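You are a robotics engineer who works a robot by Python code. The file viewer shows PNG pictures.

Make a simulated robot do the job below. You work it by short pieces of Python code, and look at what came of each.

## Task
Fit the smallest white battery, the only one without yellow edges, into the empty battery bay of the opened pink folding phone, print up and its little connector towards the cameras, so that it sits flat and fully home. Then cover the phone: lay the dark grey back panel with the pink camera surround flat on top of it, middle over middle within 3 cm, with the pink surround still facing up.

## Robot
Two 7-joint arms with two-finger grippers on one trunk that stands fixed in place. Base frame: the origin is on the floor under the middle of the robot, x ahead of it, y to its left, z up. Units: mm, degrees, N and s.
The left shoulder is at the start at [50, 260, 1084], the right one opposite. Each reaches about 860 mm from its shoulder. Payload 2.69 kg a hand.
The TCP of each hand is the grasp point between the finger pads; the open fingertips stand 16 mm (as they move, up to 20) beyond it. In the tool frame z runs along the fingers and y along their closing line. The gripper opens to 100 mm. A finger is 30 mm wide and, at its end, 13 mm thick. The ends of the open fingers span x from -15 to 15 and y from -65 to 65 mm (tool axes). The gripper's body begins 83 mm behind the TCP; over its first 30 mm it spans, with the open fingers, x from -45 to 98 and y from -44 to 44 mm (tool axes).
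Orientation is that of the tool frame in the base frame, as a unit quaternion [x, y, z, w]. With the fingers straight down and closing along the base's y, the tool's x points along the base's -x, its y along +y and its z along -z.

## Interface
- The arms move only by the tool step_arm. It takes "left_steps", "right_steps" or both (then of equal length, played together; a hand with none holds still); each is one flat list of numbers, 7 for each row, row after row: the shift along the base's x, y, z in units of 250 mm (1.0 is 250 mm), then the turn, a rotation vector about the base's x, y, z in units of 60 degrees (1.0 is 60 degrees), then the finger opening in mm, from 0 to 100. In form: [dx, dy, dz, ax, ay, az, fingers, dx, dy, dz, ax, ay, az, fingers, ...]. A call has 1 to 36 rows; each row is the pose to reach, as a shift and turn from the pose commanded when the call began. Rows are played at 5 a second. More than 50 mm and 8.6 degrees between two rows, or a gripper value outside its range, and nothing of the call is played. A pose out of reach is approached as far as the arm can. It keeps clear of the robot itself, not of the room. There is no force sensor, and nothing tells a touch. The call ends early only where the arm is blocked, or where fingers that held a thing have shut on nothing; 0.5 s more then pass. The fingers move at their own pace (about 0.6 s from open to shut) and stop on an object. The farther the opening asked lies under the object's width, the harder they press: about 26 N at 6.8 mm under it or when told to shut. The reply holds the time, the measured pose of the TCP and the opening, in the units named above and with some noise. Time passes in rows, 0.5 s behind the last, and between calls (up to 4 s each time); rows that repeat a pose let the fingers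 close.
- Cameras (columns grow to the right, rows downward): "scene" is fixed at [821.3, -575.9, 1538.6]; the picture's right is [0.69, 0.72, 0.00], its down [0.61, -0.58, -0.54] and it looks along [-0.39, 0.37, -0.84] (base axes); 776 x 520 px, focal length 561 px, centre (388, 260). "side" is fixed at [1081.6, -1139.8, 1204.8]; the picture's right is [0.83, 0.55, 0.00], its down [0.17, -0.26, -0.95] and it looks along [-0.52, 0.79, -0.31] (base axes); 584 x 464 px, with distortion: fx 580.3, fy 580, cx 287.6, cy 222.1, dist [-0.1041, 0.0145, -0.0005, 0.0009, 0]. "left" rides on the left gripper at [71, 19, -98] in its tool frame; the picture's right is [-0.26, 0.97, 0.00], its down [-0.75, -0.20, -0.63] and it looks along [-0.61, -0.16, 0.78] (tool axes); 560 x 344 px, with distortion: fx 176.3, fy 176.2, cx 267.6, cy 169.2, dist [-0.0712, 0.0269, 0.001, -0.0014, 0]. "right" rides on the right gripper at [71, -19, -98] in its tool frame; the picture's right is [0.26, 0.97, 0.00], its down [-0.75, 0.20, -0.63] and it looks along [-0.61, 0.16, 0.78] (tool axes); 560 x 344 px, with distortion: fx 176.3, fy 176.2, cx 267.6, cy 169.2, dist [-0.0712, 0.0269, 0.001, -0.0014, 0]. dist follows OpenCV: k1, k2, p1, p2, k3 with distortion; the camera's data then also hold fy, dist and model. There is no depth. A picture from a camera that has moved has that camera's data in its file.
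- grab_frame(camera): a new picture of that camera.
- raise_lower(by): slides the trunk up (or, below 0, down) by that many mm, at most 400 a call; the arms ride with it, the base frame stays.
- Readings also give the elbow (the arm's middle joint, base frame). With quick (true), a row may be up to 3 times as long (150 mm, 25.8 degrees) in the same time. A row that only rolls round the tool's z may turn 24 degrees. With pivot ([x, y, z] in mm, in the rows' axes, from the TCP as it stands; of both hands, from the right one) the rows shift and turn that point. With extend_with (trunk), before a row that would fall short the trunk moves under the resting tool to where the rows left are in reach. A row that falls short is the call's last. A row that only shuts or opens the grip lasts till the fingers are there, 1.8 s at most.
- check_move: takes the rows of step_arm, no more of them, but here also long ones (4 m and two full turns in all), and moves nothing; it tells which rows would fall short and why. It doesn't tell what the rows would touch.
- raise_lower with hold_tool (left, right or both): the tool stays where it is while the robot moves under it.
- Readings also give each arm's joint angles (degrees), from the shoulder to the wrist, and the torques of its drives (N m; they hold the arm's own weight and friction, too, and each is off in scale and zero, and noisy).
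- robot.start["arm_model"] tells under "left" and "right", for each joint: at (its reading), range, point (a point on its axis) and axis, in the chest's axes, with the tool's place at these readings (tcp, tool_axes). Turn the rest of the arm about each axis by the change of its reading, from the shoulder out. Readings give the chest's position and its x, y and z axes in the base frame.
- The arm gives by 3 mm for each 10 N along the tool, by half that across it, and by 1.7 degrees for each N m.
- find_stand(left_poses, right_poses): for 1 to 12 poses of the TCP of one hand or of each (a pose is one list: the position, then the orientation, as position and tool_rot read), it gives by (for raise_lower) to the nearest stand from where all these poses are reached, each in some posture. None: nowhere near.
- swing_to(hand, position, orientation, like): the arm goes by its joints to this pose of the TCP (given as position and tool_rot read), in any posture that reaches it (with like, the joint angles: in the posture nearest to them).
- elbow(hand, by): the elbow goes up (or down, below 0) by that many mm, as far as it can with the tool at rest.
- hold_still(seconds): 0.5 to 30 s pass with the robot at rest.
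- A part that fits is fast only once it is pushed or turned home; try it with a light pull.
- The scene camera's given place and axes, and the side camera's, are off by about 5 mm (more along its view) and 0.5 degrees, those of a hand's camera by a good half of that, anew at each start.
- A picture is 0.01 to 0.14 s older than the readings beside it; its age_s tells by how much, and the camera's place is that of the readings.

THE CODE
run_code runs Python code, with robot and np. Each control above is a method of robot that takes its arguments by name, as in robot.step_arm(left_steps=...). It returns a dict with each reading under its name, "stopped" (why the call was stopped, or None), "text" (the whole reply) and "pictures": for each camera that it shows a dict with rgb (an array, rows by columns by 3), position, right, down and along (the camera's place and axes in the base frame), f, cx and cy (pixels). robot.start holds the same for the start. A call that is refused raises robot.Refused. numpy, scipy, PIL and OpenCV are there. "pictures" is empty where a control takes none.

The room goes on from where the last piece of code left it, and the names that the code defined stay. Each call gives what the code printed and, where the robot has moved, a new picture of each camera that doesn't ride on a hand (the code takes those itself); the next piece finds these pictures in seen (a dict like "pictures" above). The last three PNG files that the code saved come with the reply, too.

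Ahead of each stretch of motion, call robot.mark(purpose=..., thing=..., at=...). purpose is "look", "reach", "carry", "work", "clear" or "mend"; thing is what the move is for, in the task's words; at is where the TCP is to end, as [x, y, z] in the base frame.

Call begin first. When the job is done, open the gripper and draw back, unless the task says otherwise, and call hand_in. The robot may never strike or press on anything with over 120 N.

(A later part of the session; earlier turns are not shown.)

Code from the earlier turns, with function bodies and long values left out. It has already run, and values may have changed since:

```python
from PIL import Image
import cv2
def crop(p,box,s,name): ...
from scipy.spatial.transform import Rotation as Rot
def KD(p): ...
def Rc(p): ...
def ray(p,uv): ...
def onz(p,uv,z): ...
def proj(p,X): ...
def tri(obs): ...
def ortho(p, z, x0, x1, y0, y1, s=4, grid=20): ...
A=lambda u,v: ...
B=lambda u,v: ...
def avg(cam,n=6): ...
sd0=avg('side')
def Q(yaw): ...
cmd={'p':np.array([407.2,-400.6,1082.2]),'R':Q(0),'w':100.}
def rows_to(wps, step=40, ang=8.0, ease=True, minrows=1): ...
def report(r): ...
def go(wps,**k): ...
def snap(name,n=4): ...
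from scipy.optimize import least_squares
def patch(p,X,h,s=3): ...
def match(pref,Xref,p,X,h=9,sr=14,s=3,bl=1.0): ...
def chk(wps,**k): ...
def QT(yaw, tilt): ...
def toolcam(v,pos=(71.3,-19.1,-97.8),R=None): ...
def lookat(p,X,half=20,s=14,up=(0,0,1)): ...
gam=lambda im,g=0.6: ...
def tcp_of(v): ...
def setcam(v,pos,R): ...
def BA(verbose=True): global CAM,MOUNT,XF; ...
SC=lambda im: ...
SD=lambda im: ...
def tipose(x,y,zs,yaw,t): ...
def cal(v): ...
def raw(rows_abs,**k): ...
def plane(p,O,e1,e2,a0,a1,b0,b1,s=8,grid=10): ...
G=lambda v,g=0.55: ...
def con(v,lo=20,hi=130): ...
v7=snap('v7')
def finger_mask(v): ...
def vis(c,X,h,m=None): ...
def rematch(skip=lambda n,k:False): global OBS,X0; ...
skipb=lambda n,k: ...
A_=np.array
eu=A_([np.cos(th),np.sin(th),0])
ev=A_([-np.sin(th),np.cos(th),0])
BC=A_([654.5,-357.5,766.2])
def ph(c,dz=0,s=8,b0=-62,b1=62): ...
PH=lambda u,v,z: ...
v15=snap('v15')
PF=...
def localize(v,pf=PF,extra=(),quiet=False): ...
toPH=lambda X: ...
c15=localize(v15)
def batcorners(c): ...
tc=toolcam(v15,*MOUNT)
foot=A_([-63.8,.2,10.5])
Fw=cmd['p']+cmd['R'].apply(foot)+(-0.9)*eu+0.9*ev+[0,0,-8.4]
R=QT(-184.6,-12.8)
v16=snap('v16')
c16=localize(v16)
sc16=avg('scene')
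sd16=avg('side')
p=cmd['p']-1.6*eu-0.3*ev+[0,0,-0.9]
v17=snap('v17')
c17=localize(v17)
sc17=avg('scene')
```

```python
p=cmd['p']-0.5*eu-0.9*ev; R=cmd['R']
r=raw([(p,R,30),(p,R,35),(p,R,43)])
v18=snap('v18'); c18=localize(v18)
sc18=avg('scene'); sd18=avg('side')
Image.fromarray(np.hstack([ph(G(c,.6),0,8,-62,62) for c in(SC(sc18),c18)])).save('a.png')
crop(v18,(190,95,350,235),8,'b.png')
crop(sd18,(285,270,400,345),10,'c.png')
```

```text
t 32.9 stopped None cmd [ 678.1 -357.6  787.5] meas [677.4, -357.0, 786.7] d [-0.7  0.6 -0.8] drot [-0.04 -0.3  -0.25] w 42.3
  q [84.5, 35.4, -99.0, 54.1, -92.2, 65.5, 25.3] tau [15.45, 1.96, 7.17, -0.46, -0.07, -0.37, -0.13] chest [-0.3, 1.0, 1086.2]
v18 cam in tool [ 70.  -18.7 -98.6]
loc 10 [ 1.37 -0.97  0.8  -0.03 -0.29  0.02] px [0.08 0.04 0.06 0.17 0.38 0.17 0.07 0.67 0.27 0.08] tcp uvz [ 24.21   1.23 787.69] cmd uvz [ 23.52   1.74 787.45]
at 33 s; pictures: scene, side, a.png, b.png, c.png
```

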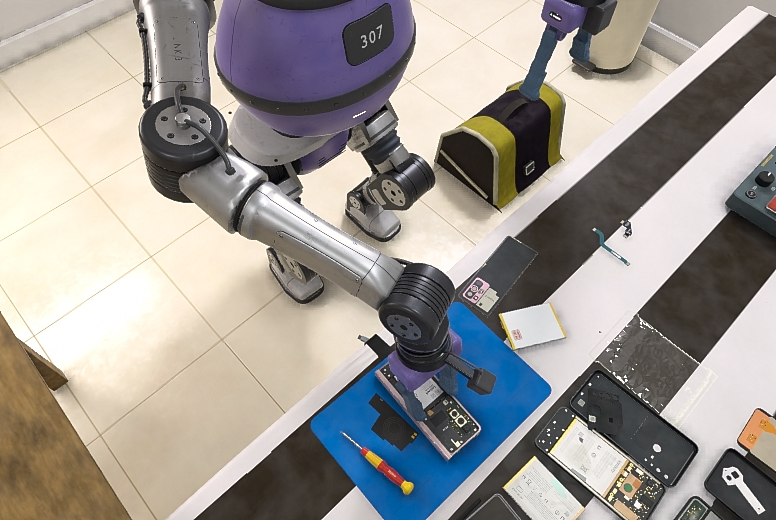

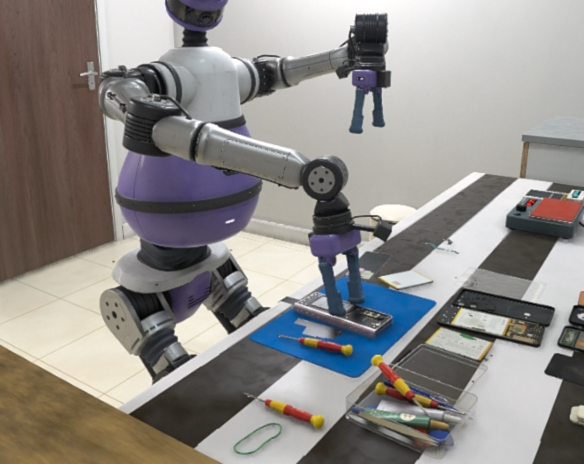

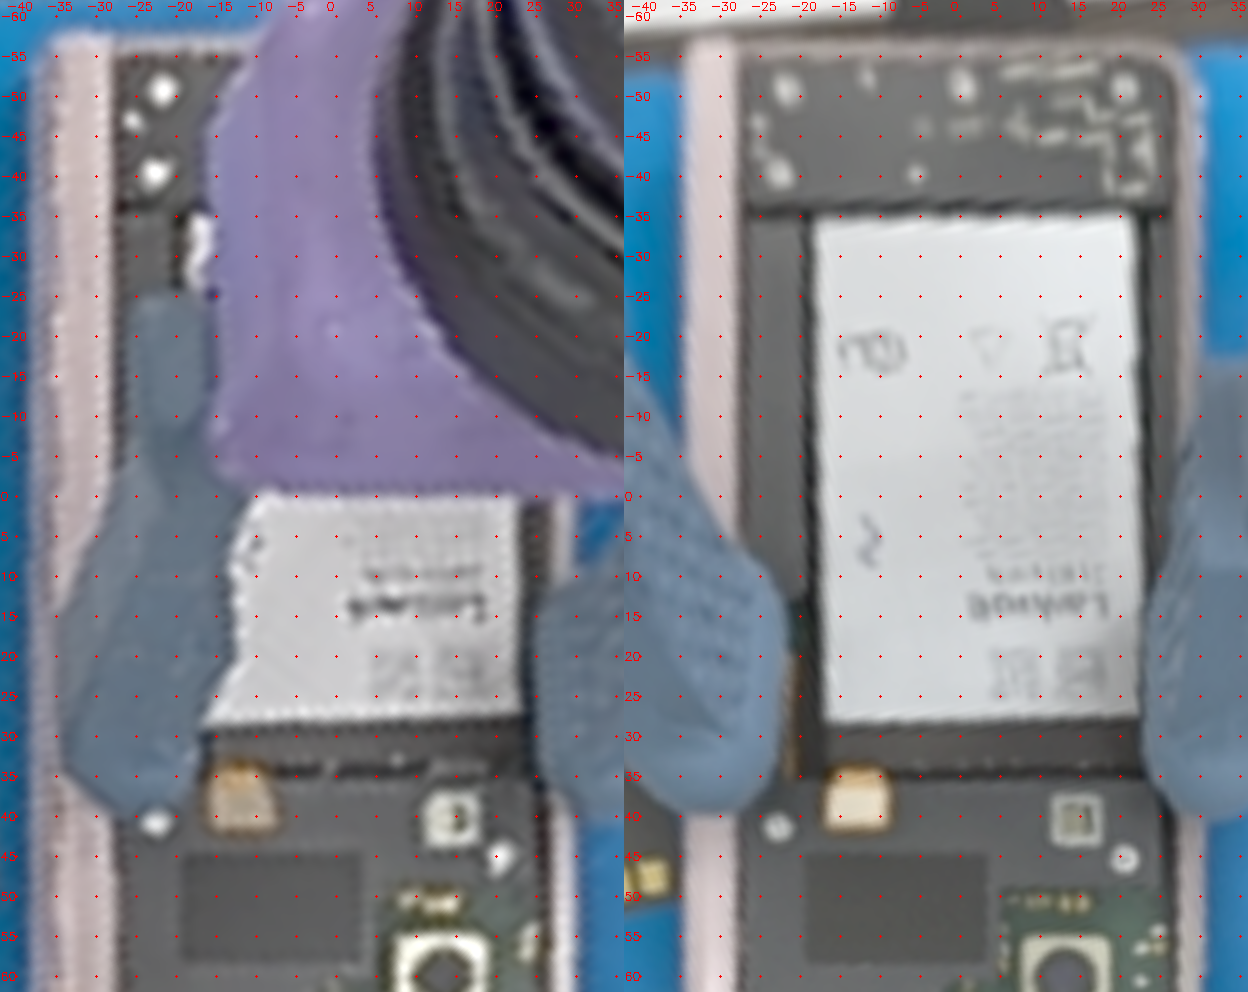

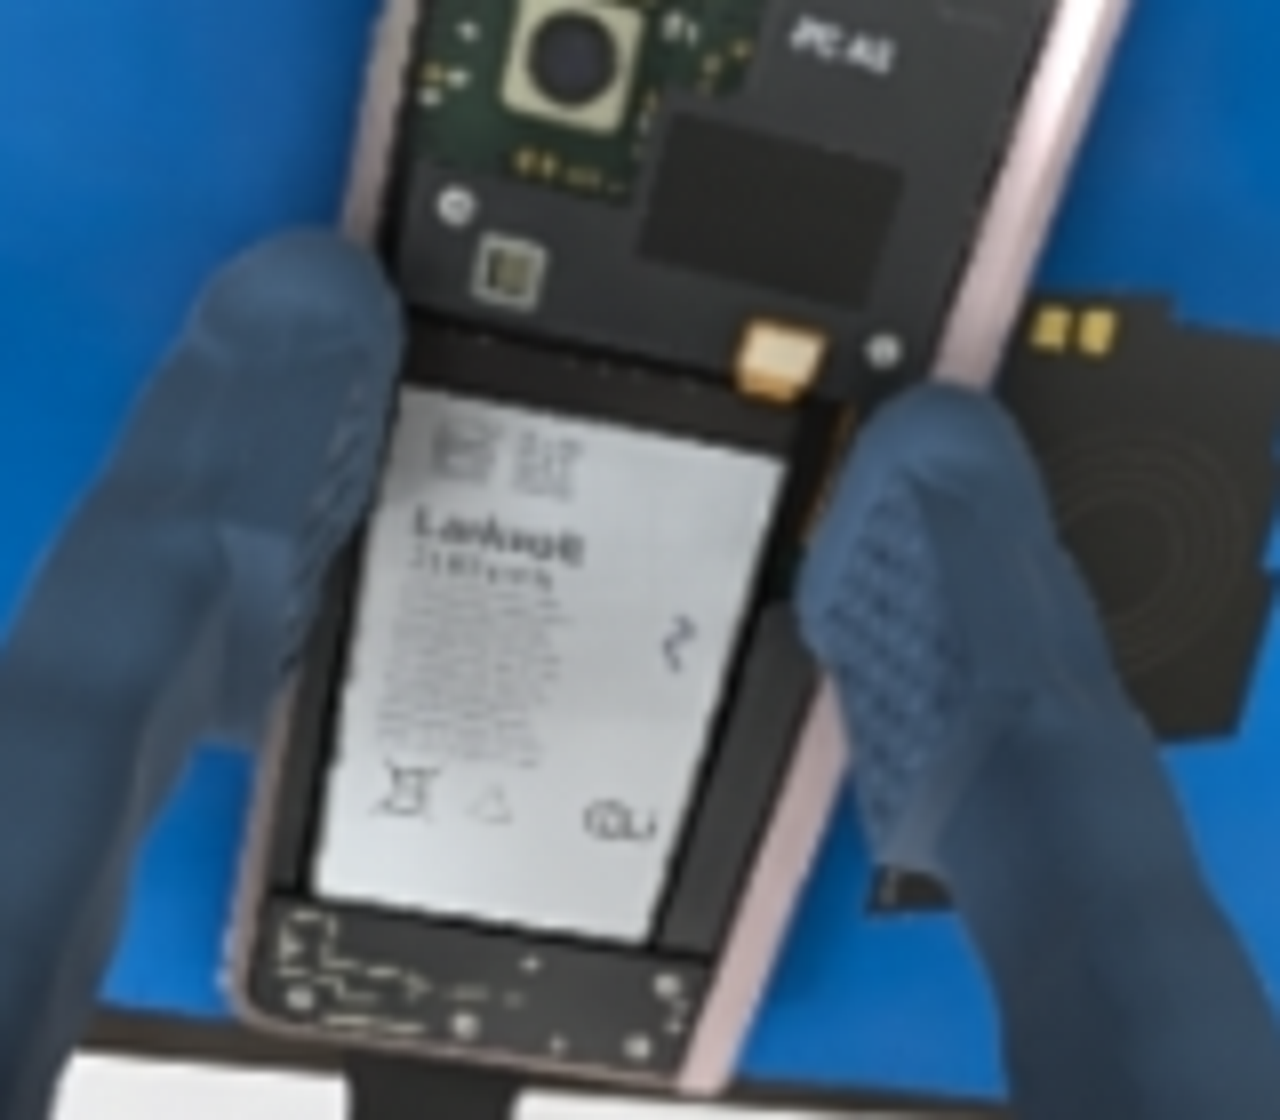

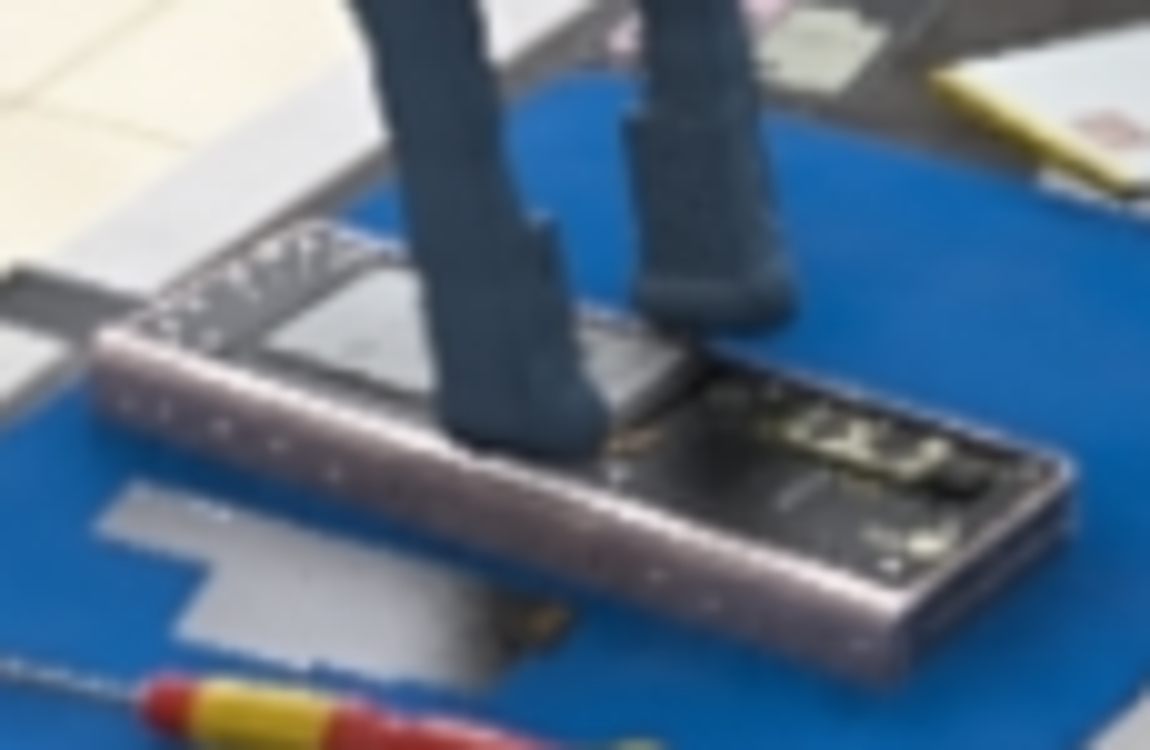

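```python
Image.fromarray(np.hstack([ph(G(c,.8),0,8,-62,62) for c in(SD(sd0),SD(sd18))])).save('a.png')
print(toPH(CAM['side']['position']),toPH(CAM['scene']['position']),toPH(c18['position']))
def overlay(c,box,s,polys):
    im=cv2.resize(c['rgb'][box[1]:box[3],box[0]:box[2]],None,fx=s,fy=s,interpolation=cv2.INTER_CUBIC)
    for pts,col in polys:
        uv=(proj(c,pts)-box[:2]+.5)*s-.5
        cv2.polylines(im,[(uv*16).astype(np.int32)],True,col,1,cv2.LINE_AA,4)
    return im
wh=[(-35,-17.8),(-35.5,21.7),(27.8,22.4),(28.4,-17)]
Image.fromarray(overlay(SD(sd18),(290,280,380,330),14,[([PH(u,v,766.5) for u,v in wh],(255,0,0)),([PH(u,v,766.5+(3 if u>0 else 0)) for u,v in wh],(0,255,0))])).save('b.png')
```

```text
[ 489.08 -746.16 1201.52] [ 186.78 -209.2  1540.34] [ 70.98  19.53 898.57]
at 33 s; pictures: a.png, b.png
```

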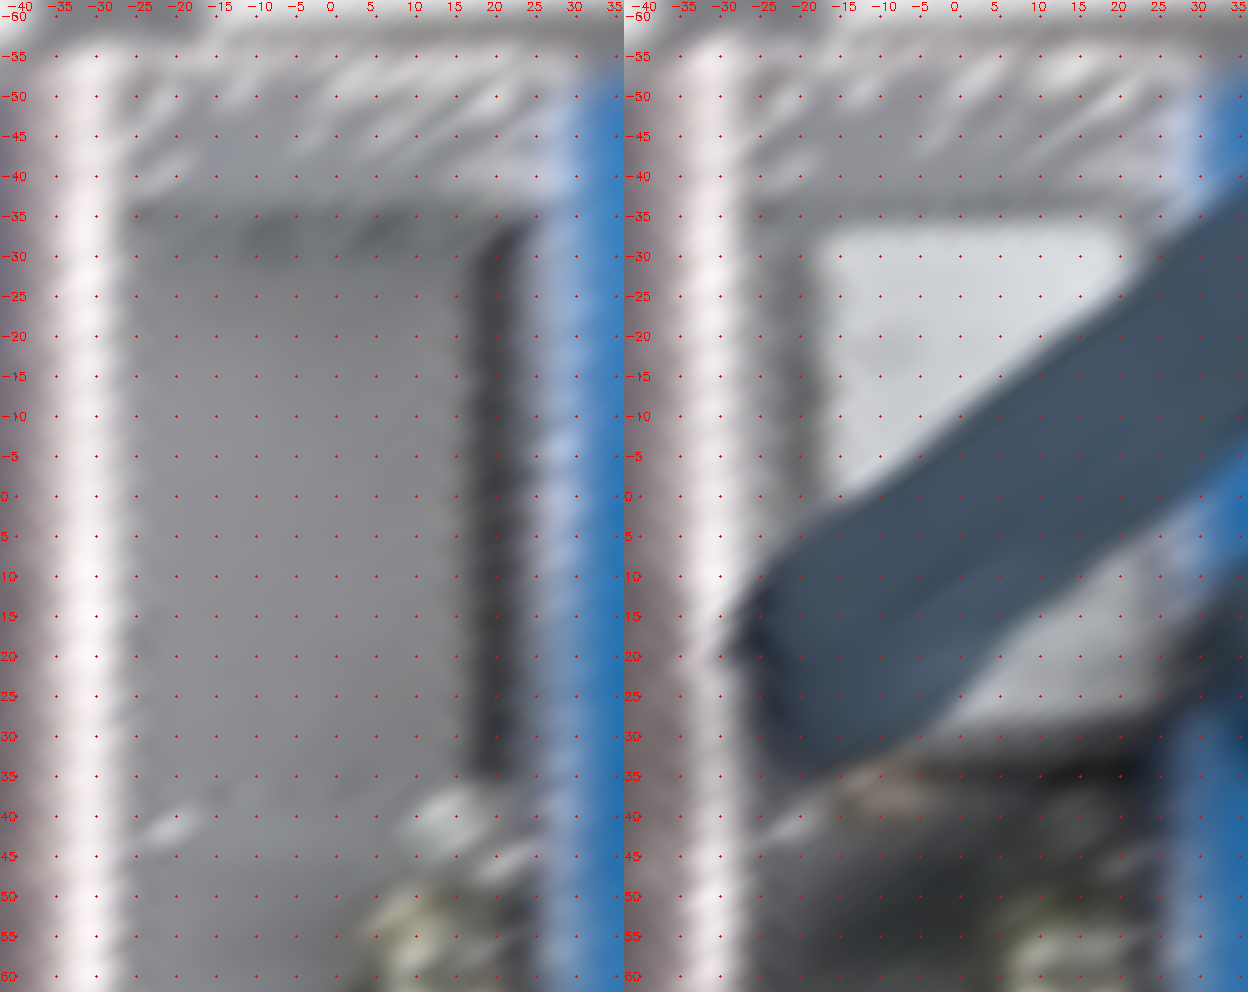

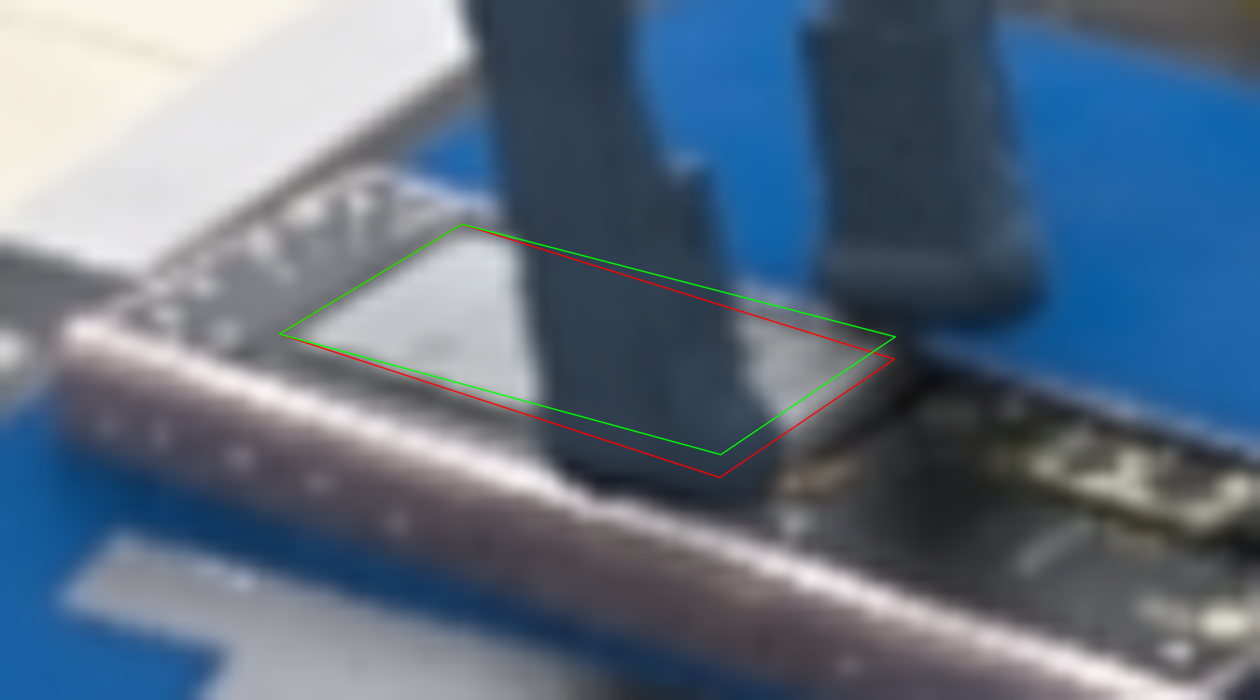

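```python
robot.mark(purpose='work',thing='smallest white battery',at=[float(x) for x in PH(0,2.4,779)])
rows=[(PH(22,1.9,792),QT(-184.6,-11.5),36),(PH(14,2.1,795),QT(-184.6,-7),22),(PH(5,2.4,793),QT(-184.6,-2),12),(PH(0.5,2.5,789),Q(-184.6),12),(PH(0,2.5,785.5),Q(-184.6),12),(PH(0,2.5,782.5),Q(-184.6),12),(PH(0,2.5,780),Q(-184.6),12),(PH(0,2.5,778.5),Q(-184.6),12)]
r=raw(rows)
v19=snap('v19'); c19=localize(v19)
sc19=avg('scene'); sd19=avg('side')
Image.fromarray(np.hstack([ph(G(c,.6),0,8,-62,62) for c in(c18,c19)])).save('a.png')
crop(v19,(190,60,350,200),8,'b.png')
Image.fromarray(np.hstack([ph(G(c,.8),0,8,-62,62) for c in(SD(sd18),SD(sd19))])).save('c.png')
```

```text
t 34.8 stopped None cmd [ 654.7 -355.   778.5] meas [652.6, -354.9, 783.9] d [-2.1  0.1  5.4] drot [-0.23  0.01 -0.33] w 11.9
  q [83.7, 29.9, -98.1, 43.2, -85.5, 78.4, 18.0] tau [13.08, 2.01, 4.4, -0.84, -0.24, -0.92, -0.15] chest [-1.5, 1.1, 1086.1]
v19 cam in tool [  67.6  -18.2 -104.1]
loc 8 [ 1.6  -1.14 -0.63 -0.01 -0.09  0.04] px [0.07 0.17 0.37 0.33 0.15 0.61 0.04 0.06] tcp uvz [-7.2000e-01  1.2600e+00  7.8343e+02] cmd uvz [ -0.    2.5 778.5]
at 35 s; pictures: scene, side, a.png, b.png, c.png
```

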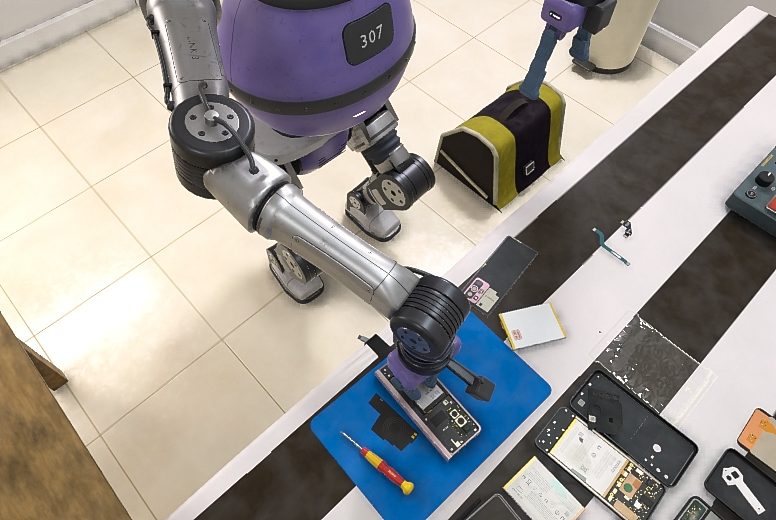

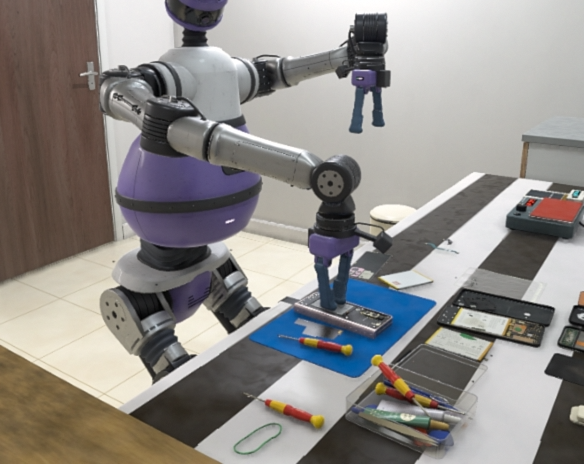

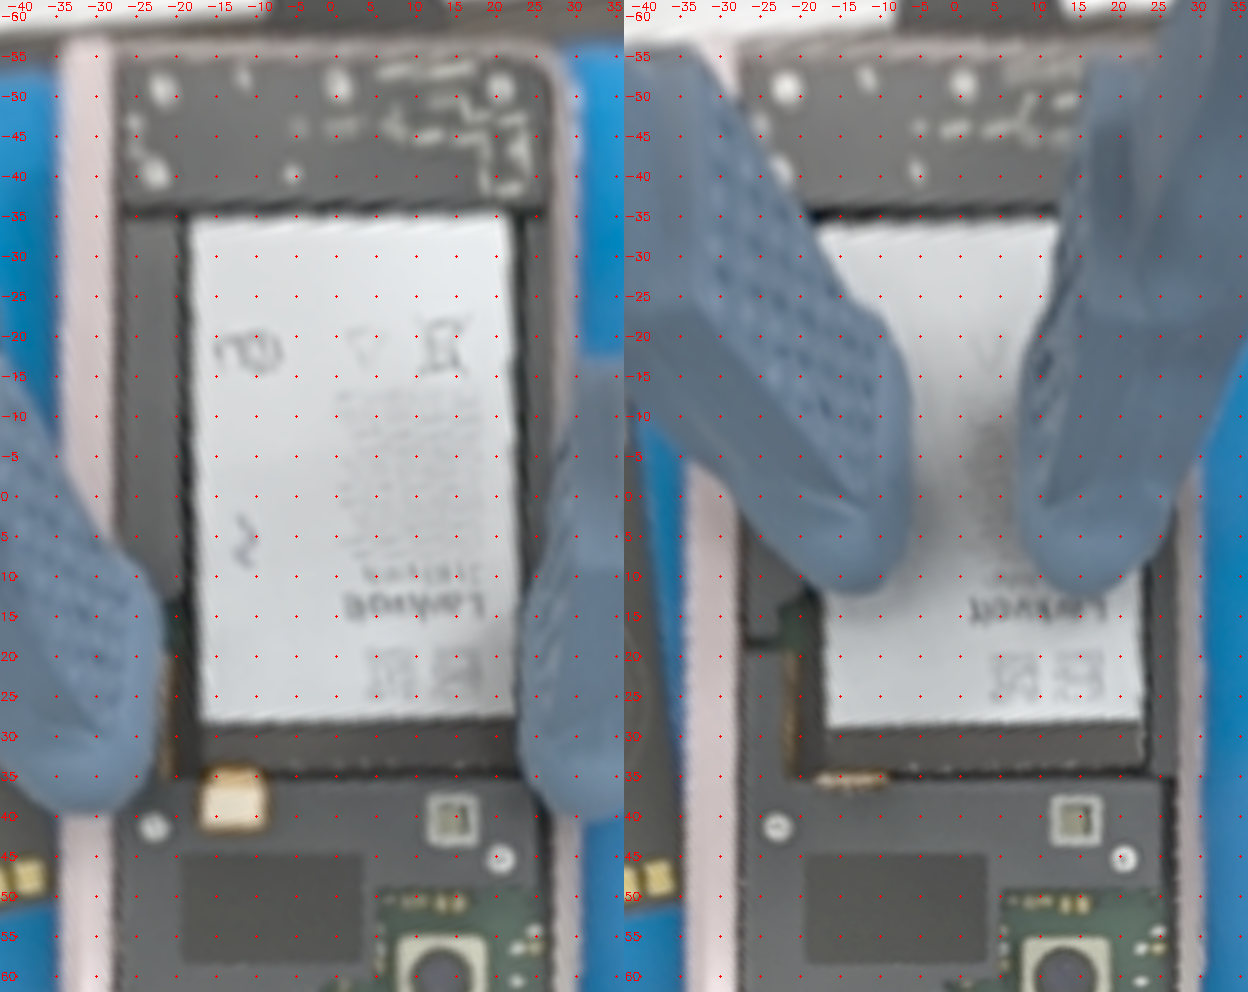

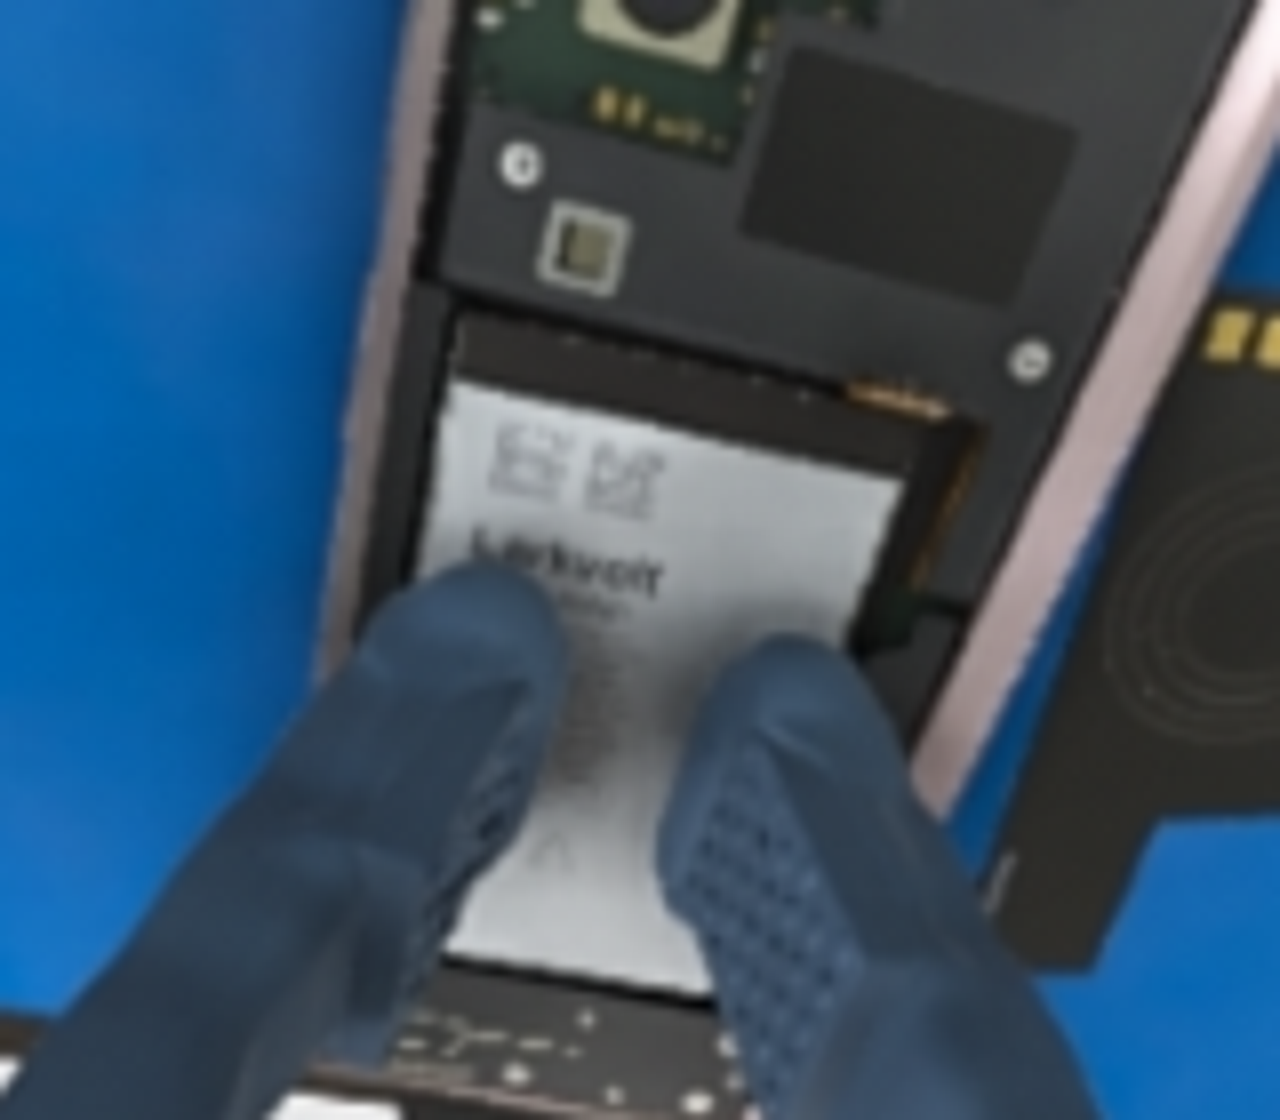

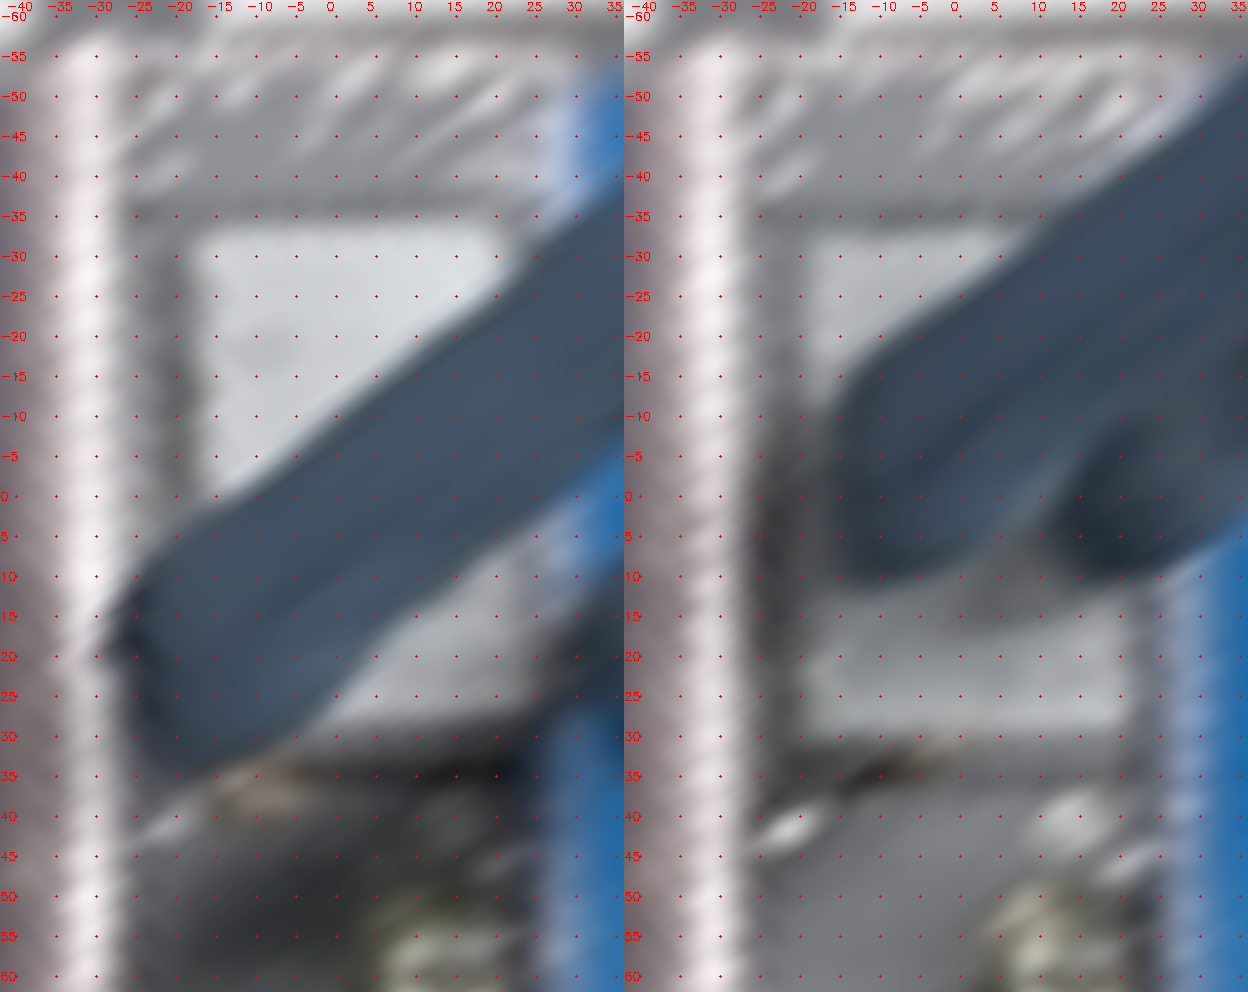

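```python
rows=[(PH(-0.8,2.5,780.8),Q(-184.6),12),(PH(-2.8,2.5,781.2),Q(-184.6),12),(PH(-3.5,2.5,781.5),Q(-184.6),12),(PH(-3.5,2.5,788),Q(-184.6),12),(PH(-4,4,800),Q(-182),12),(PH(-5,9,810),Q(-176),12)]
r=raw(rows)
v20=snap('v20'); c20=localize(v20)
sc20=avg('scene'); sd20=avg('side')
Image.fromarray(np.hstack([ph(G(c,.6),0,8,-62,62) for c in(SC(sc20),c20)])).save('a.png')
crop(v20,(190,60,350,200),8,'b.png')
Image.fromarray(np.hstack([ph(G(c,.8),0,8,-62,62) for c in(SD(sd19),SD(sd20))])).save('c.png')
```

```text
t 36.5 stopped None cmd [ 650.2 -348.1  810. ] meas [649.7, -348.3, 809.6] d [-0.5 -0.2 -0.4] drot [-0.23 -0.12  0.13] w 12.3
  q [86.6, 32.0, -97.8, 48.7, -86.0, 80.7, 12.5] tau [16.04, 1.76, 6.76, -0.7, 0.1, 0.01, -0.16] chest [-0.3, -0.2, 1084.3]
v20 cam in tool [ 67.6 -19.7 -98.8]
loc 9 [ 0.71  0.06  1.44 -0.07 -0.06  0.05] px [0.09 0.24 0.27 0.27 0.38 0.22 0.15 0.48 0.37] tcp uvz [ -5.34   8.87 811.29] cmd uvz [ -5.   9. 810.]
at 36 s; pictures: scene, side, a.png, b.png, c.png
```

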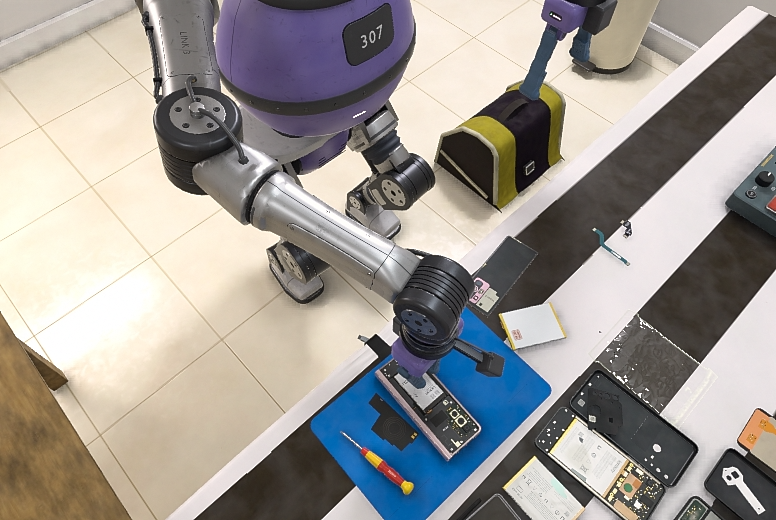

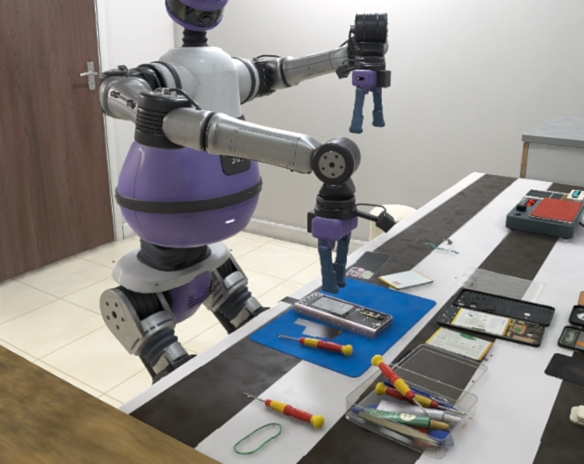

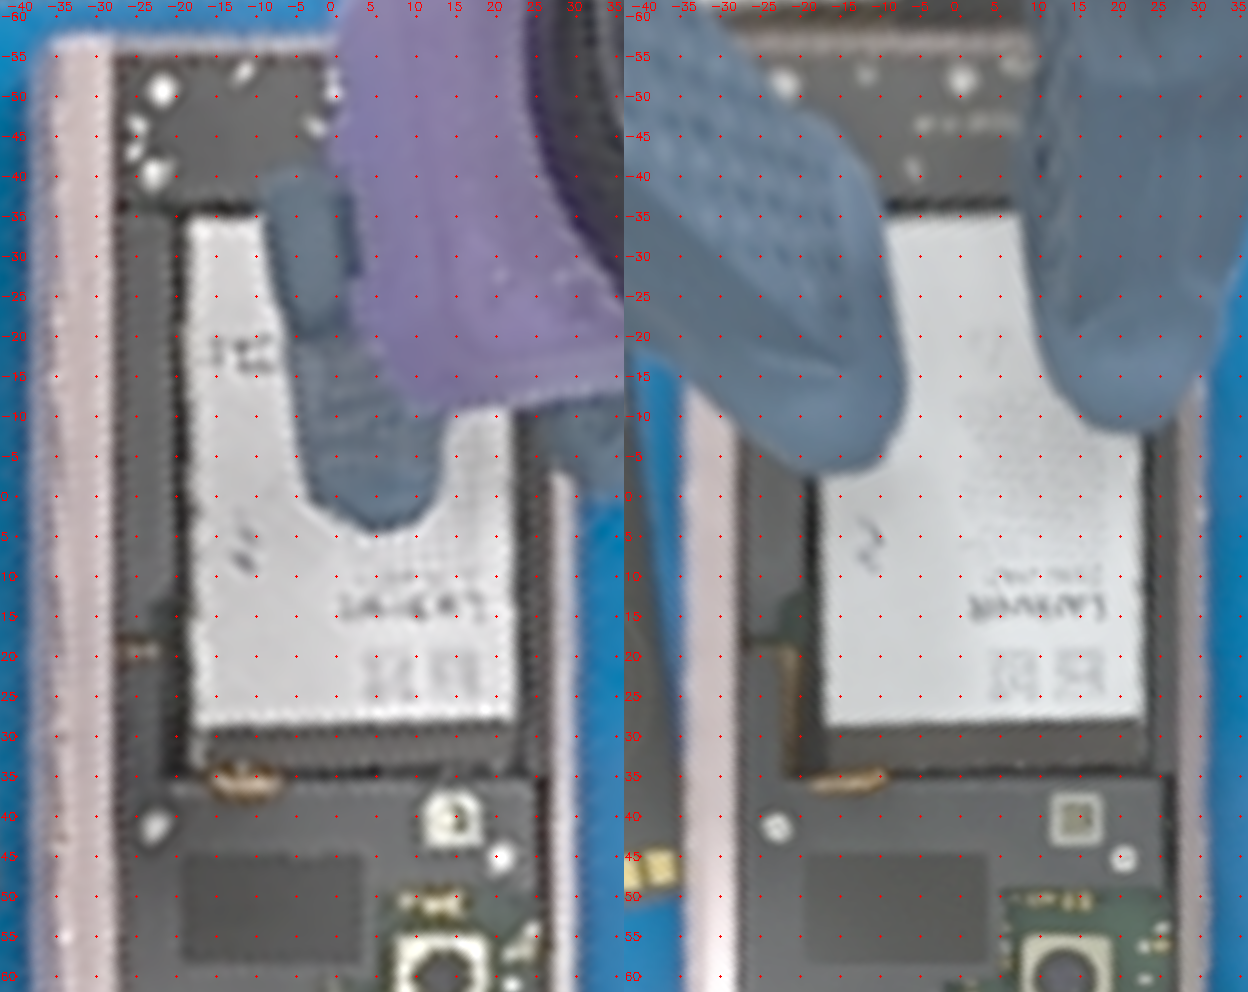

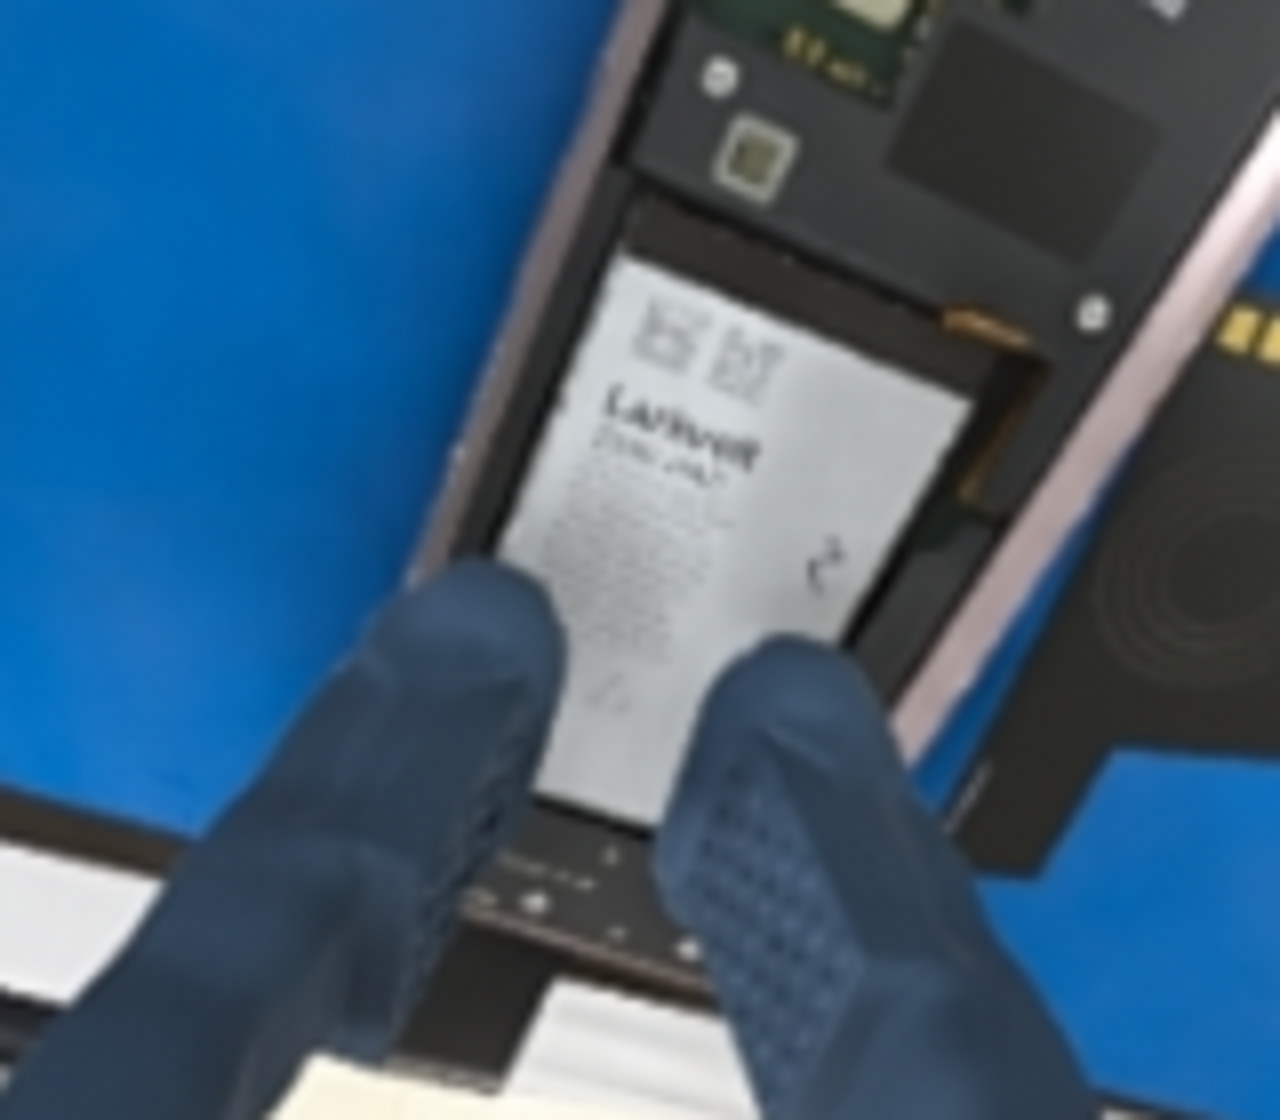

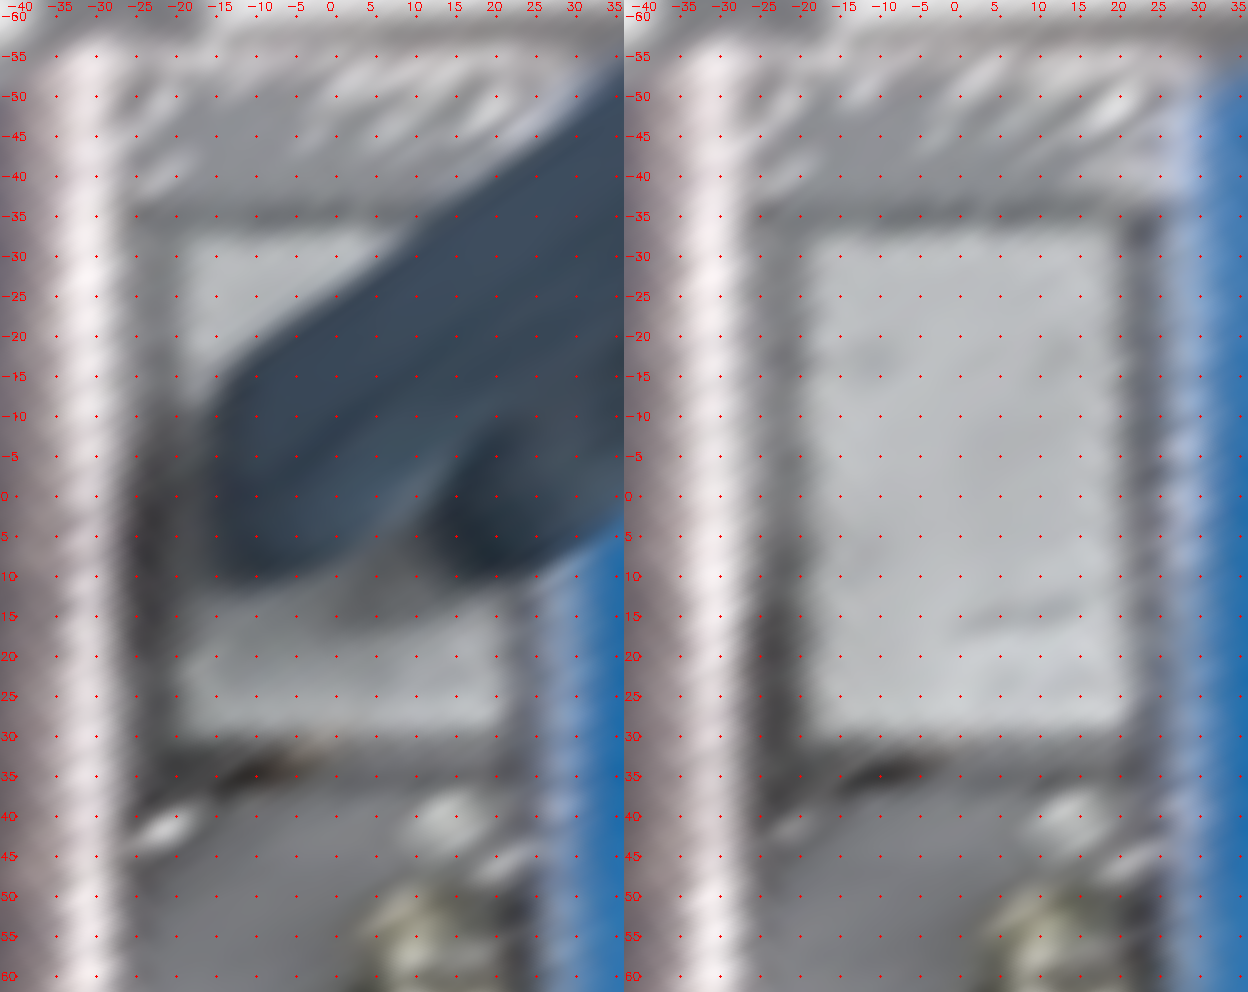

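```python
Image.fromarray(ortho(G(SC(sc20),.7),750.5,490,760,-240,90,4,20)).save('a.png')
Image.fromarray(np.vstack([ortho(G(CAM[n],.7),750.5,545,665,-220,-20,6,10) for n in('v2','scene')])).save('b.png')
crop(G(v7),(330,90,470,190),9,'c.png')
```

```text
at 36 s; pictures: a.png, b.png, c.png
```

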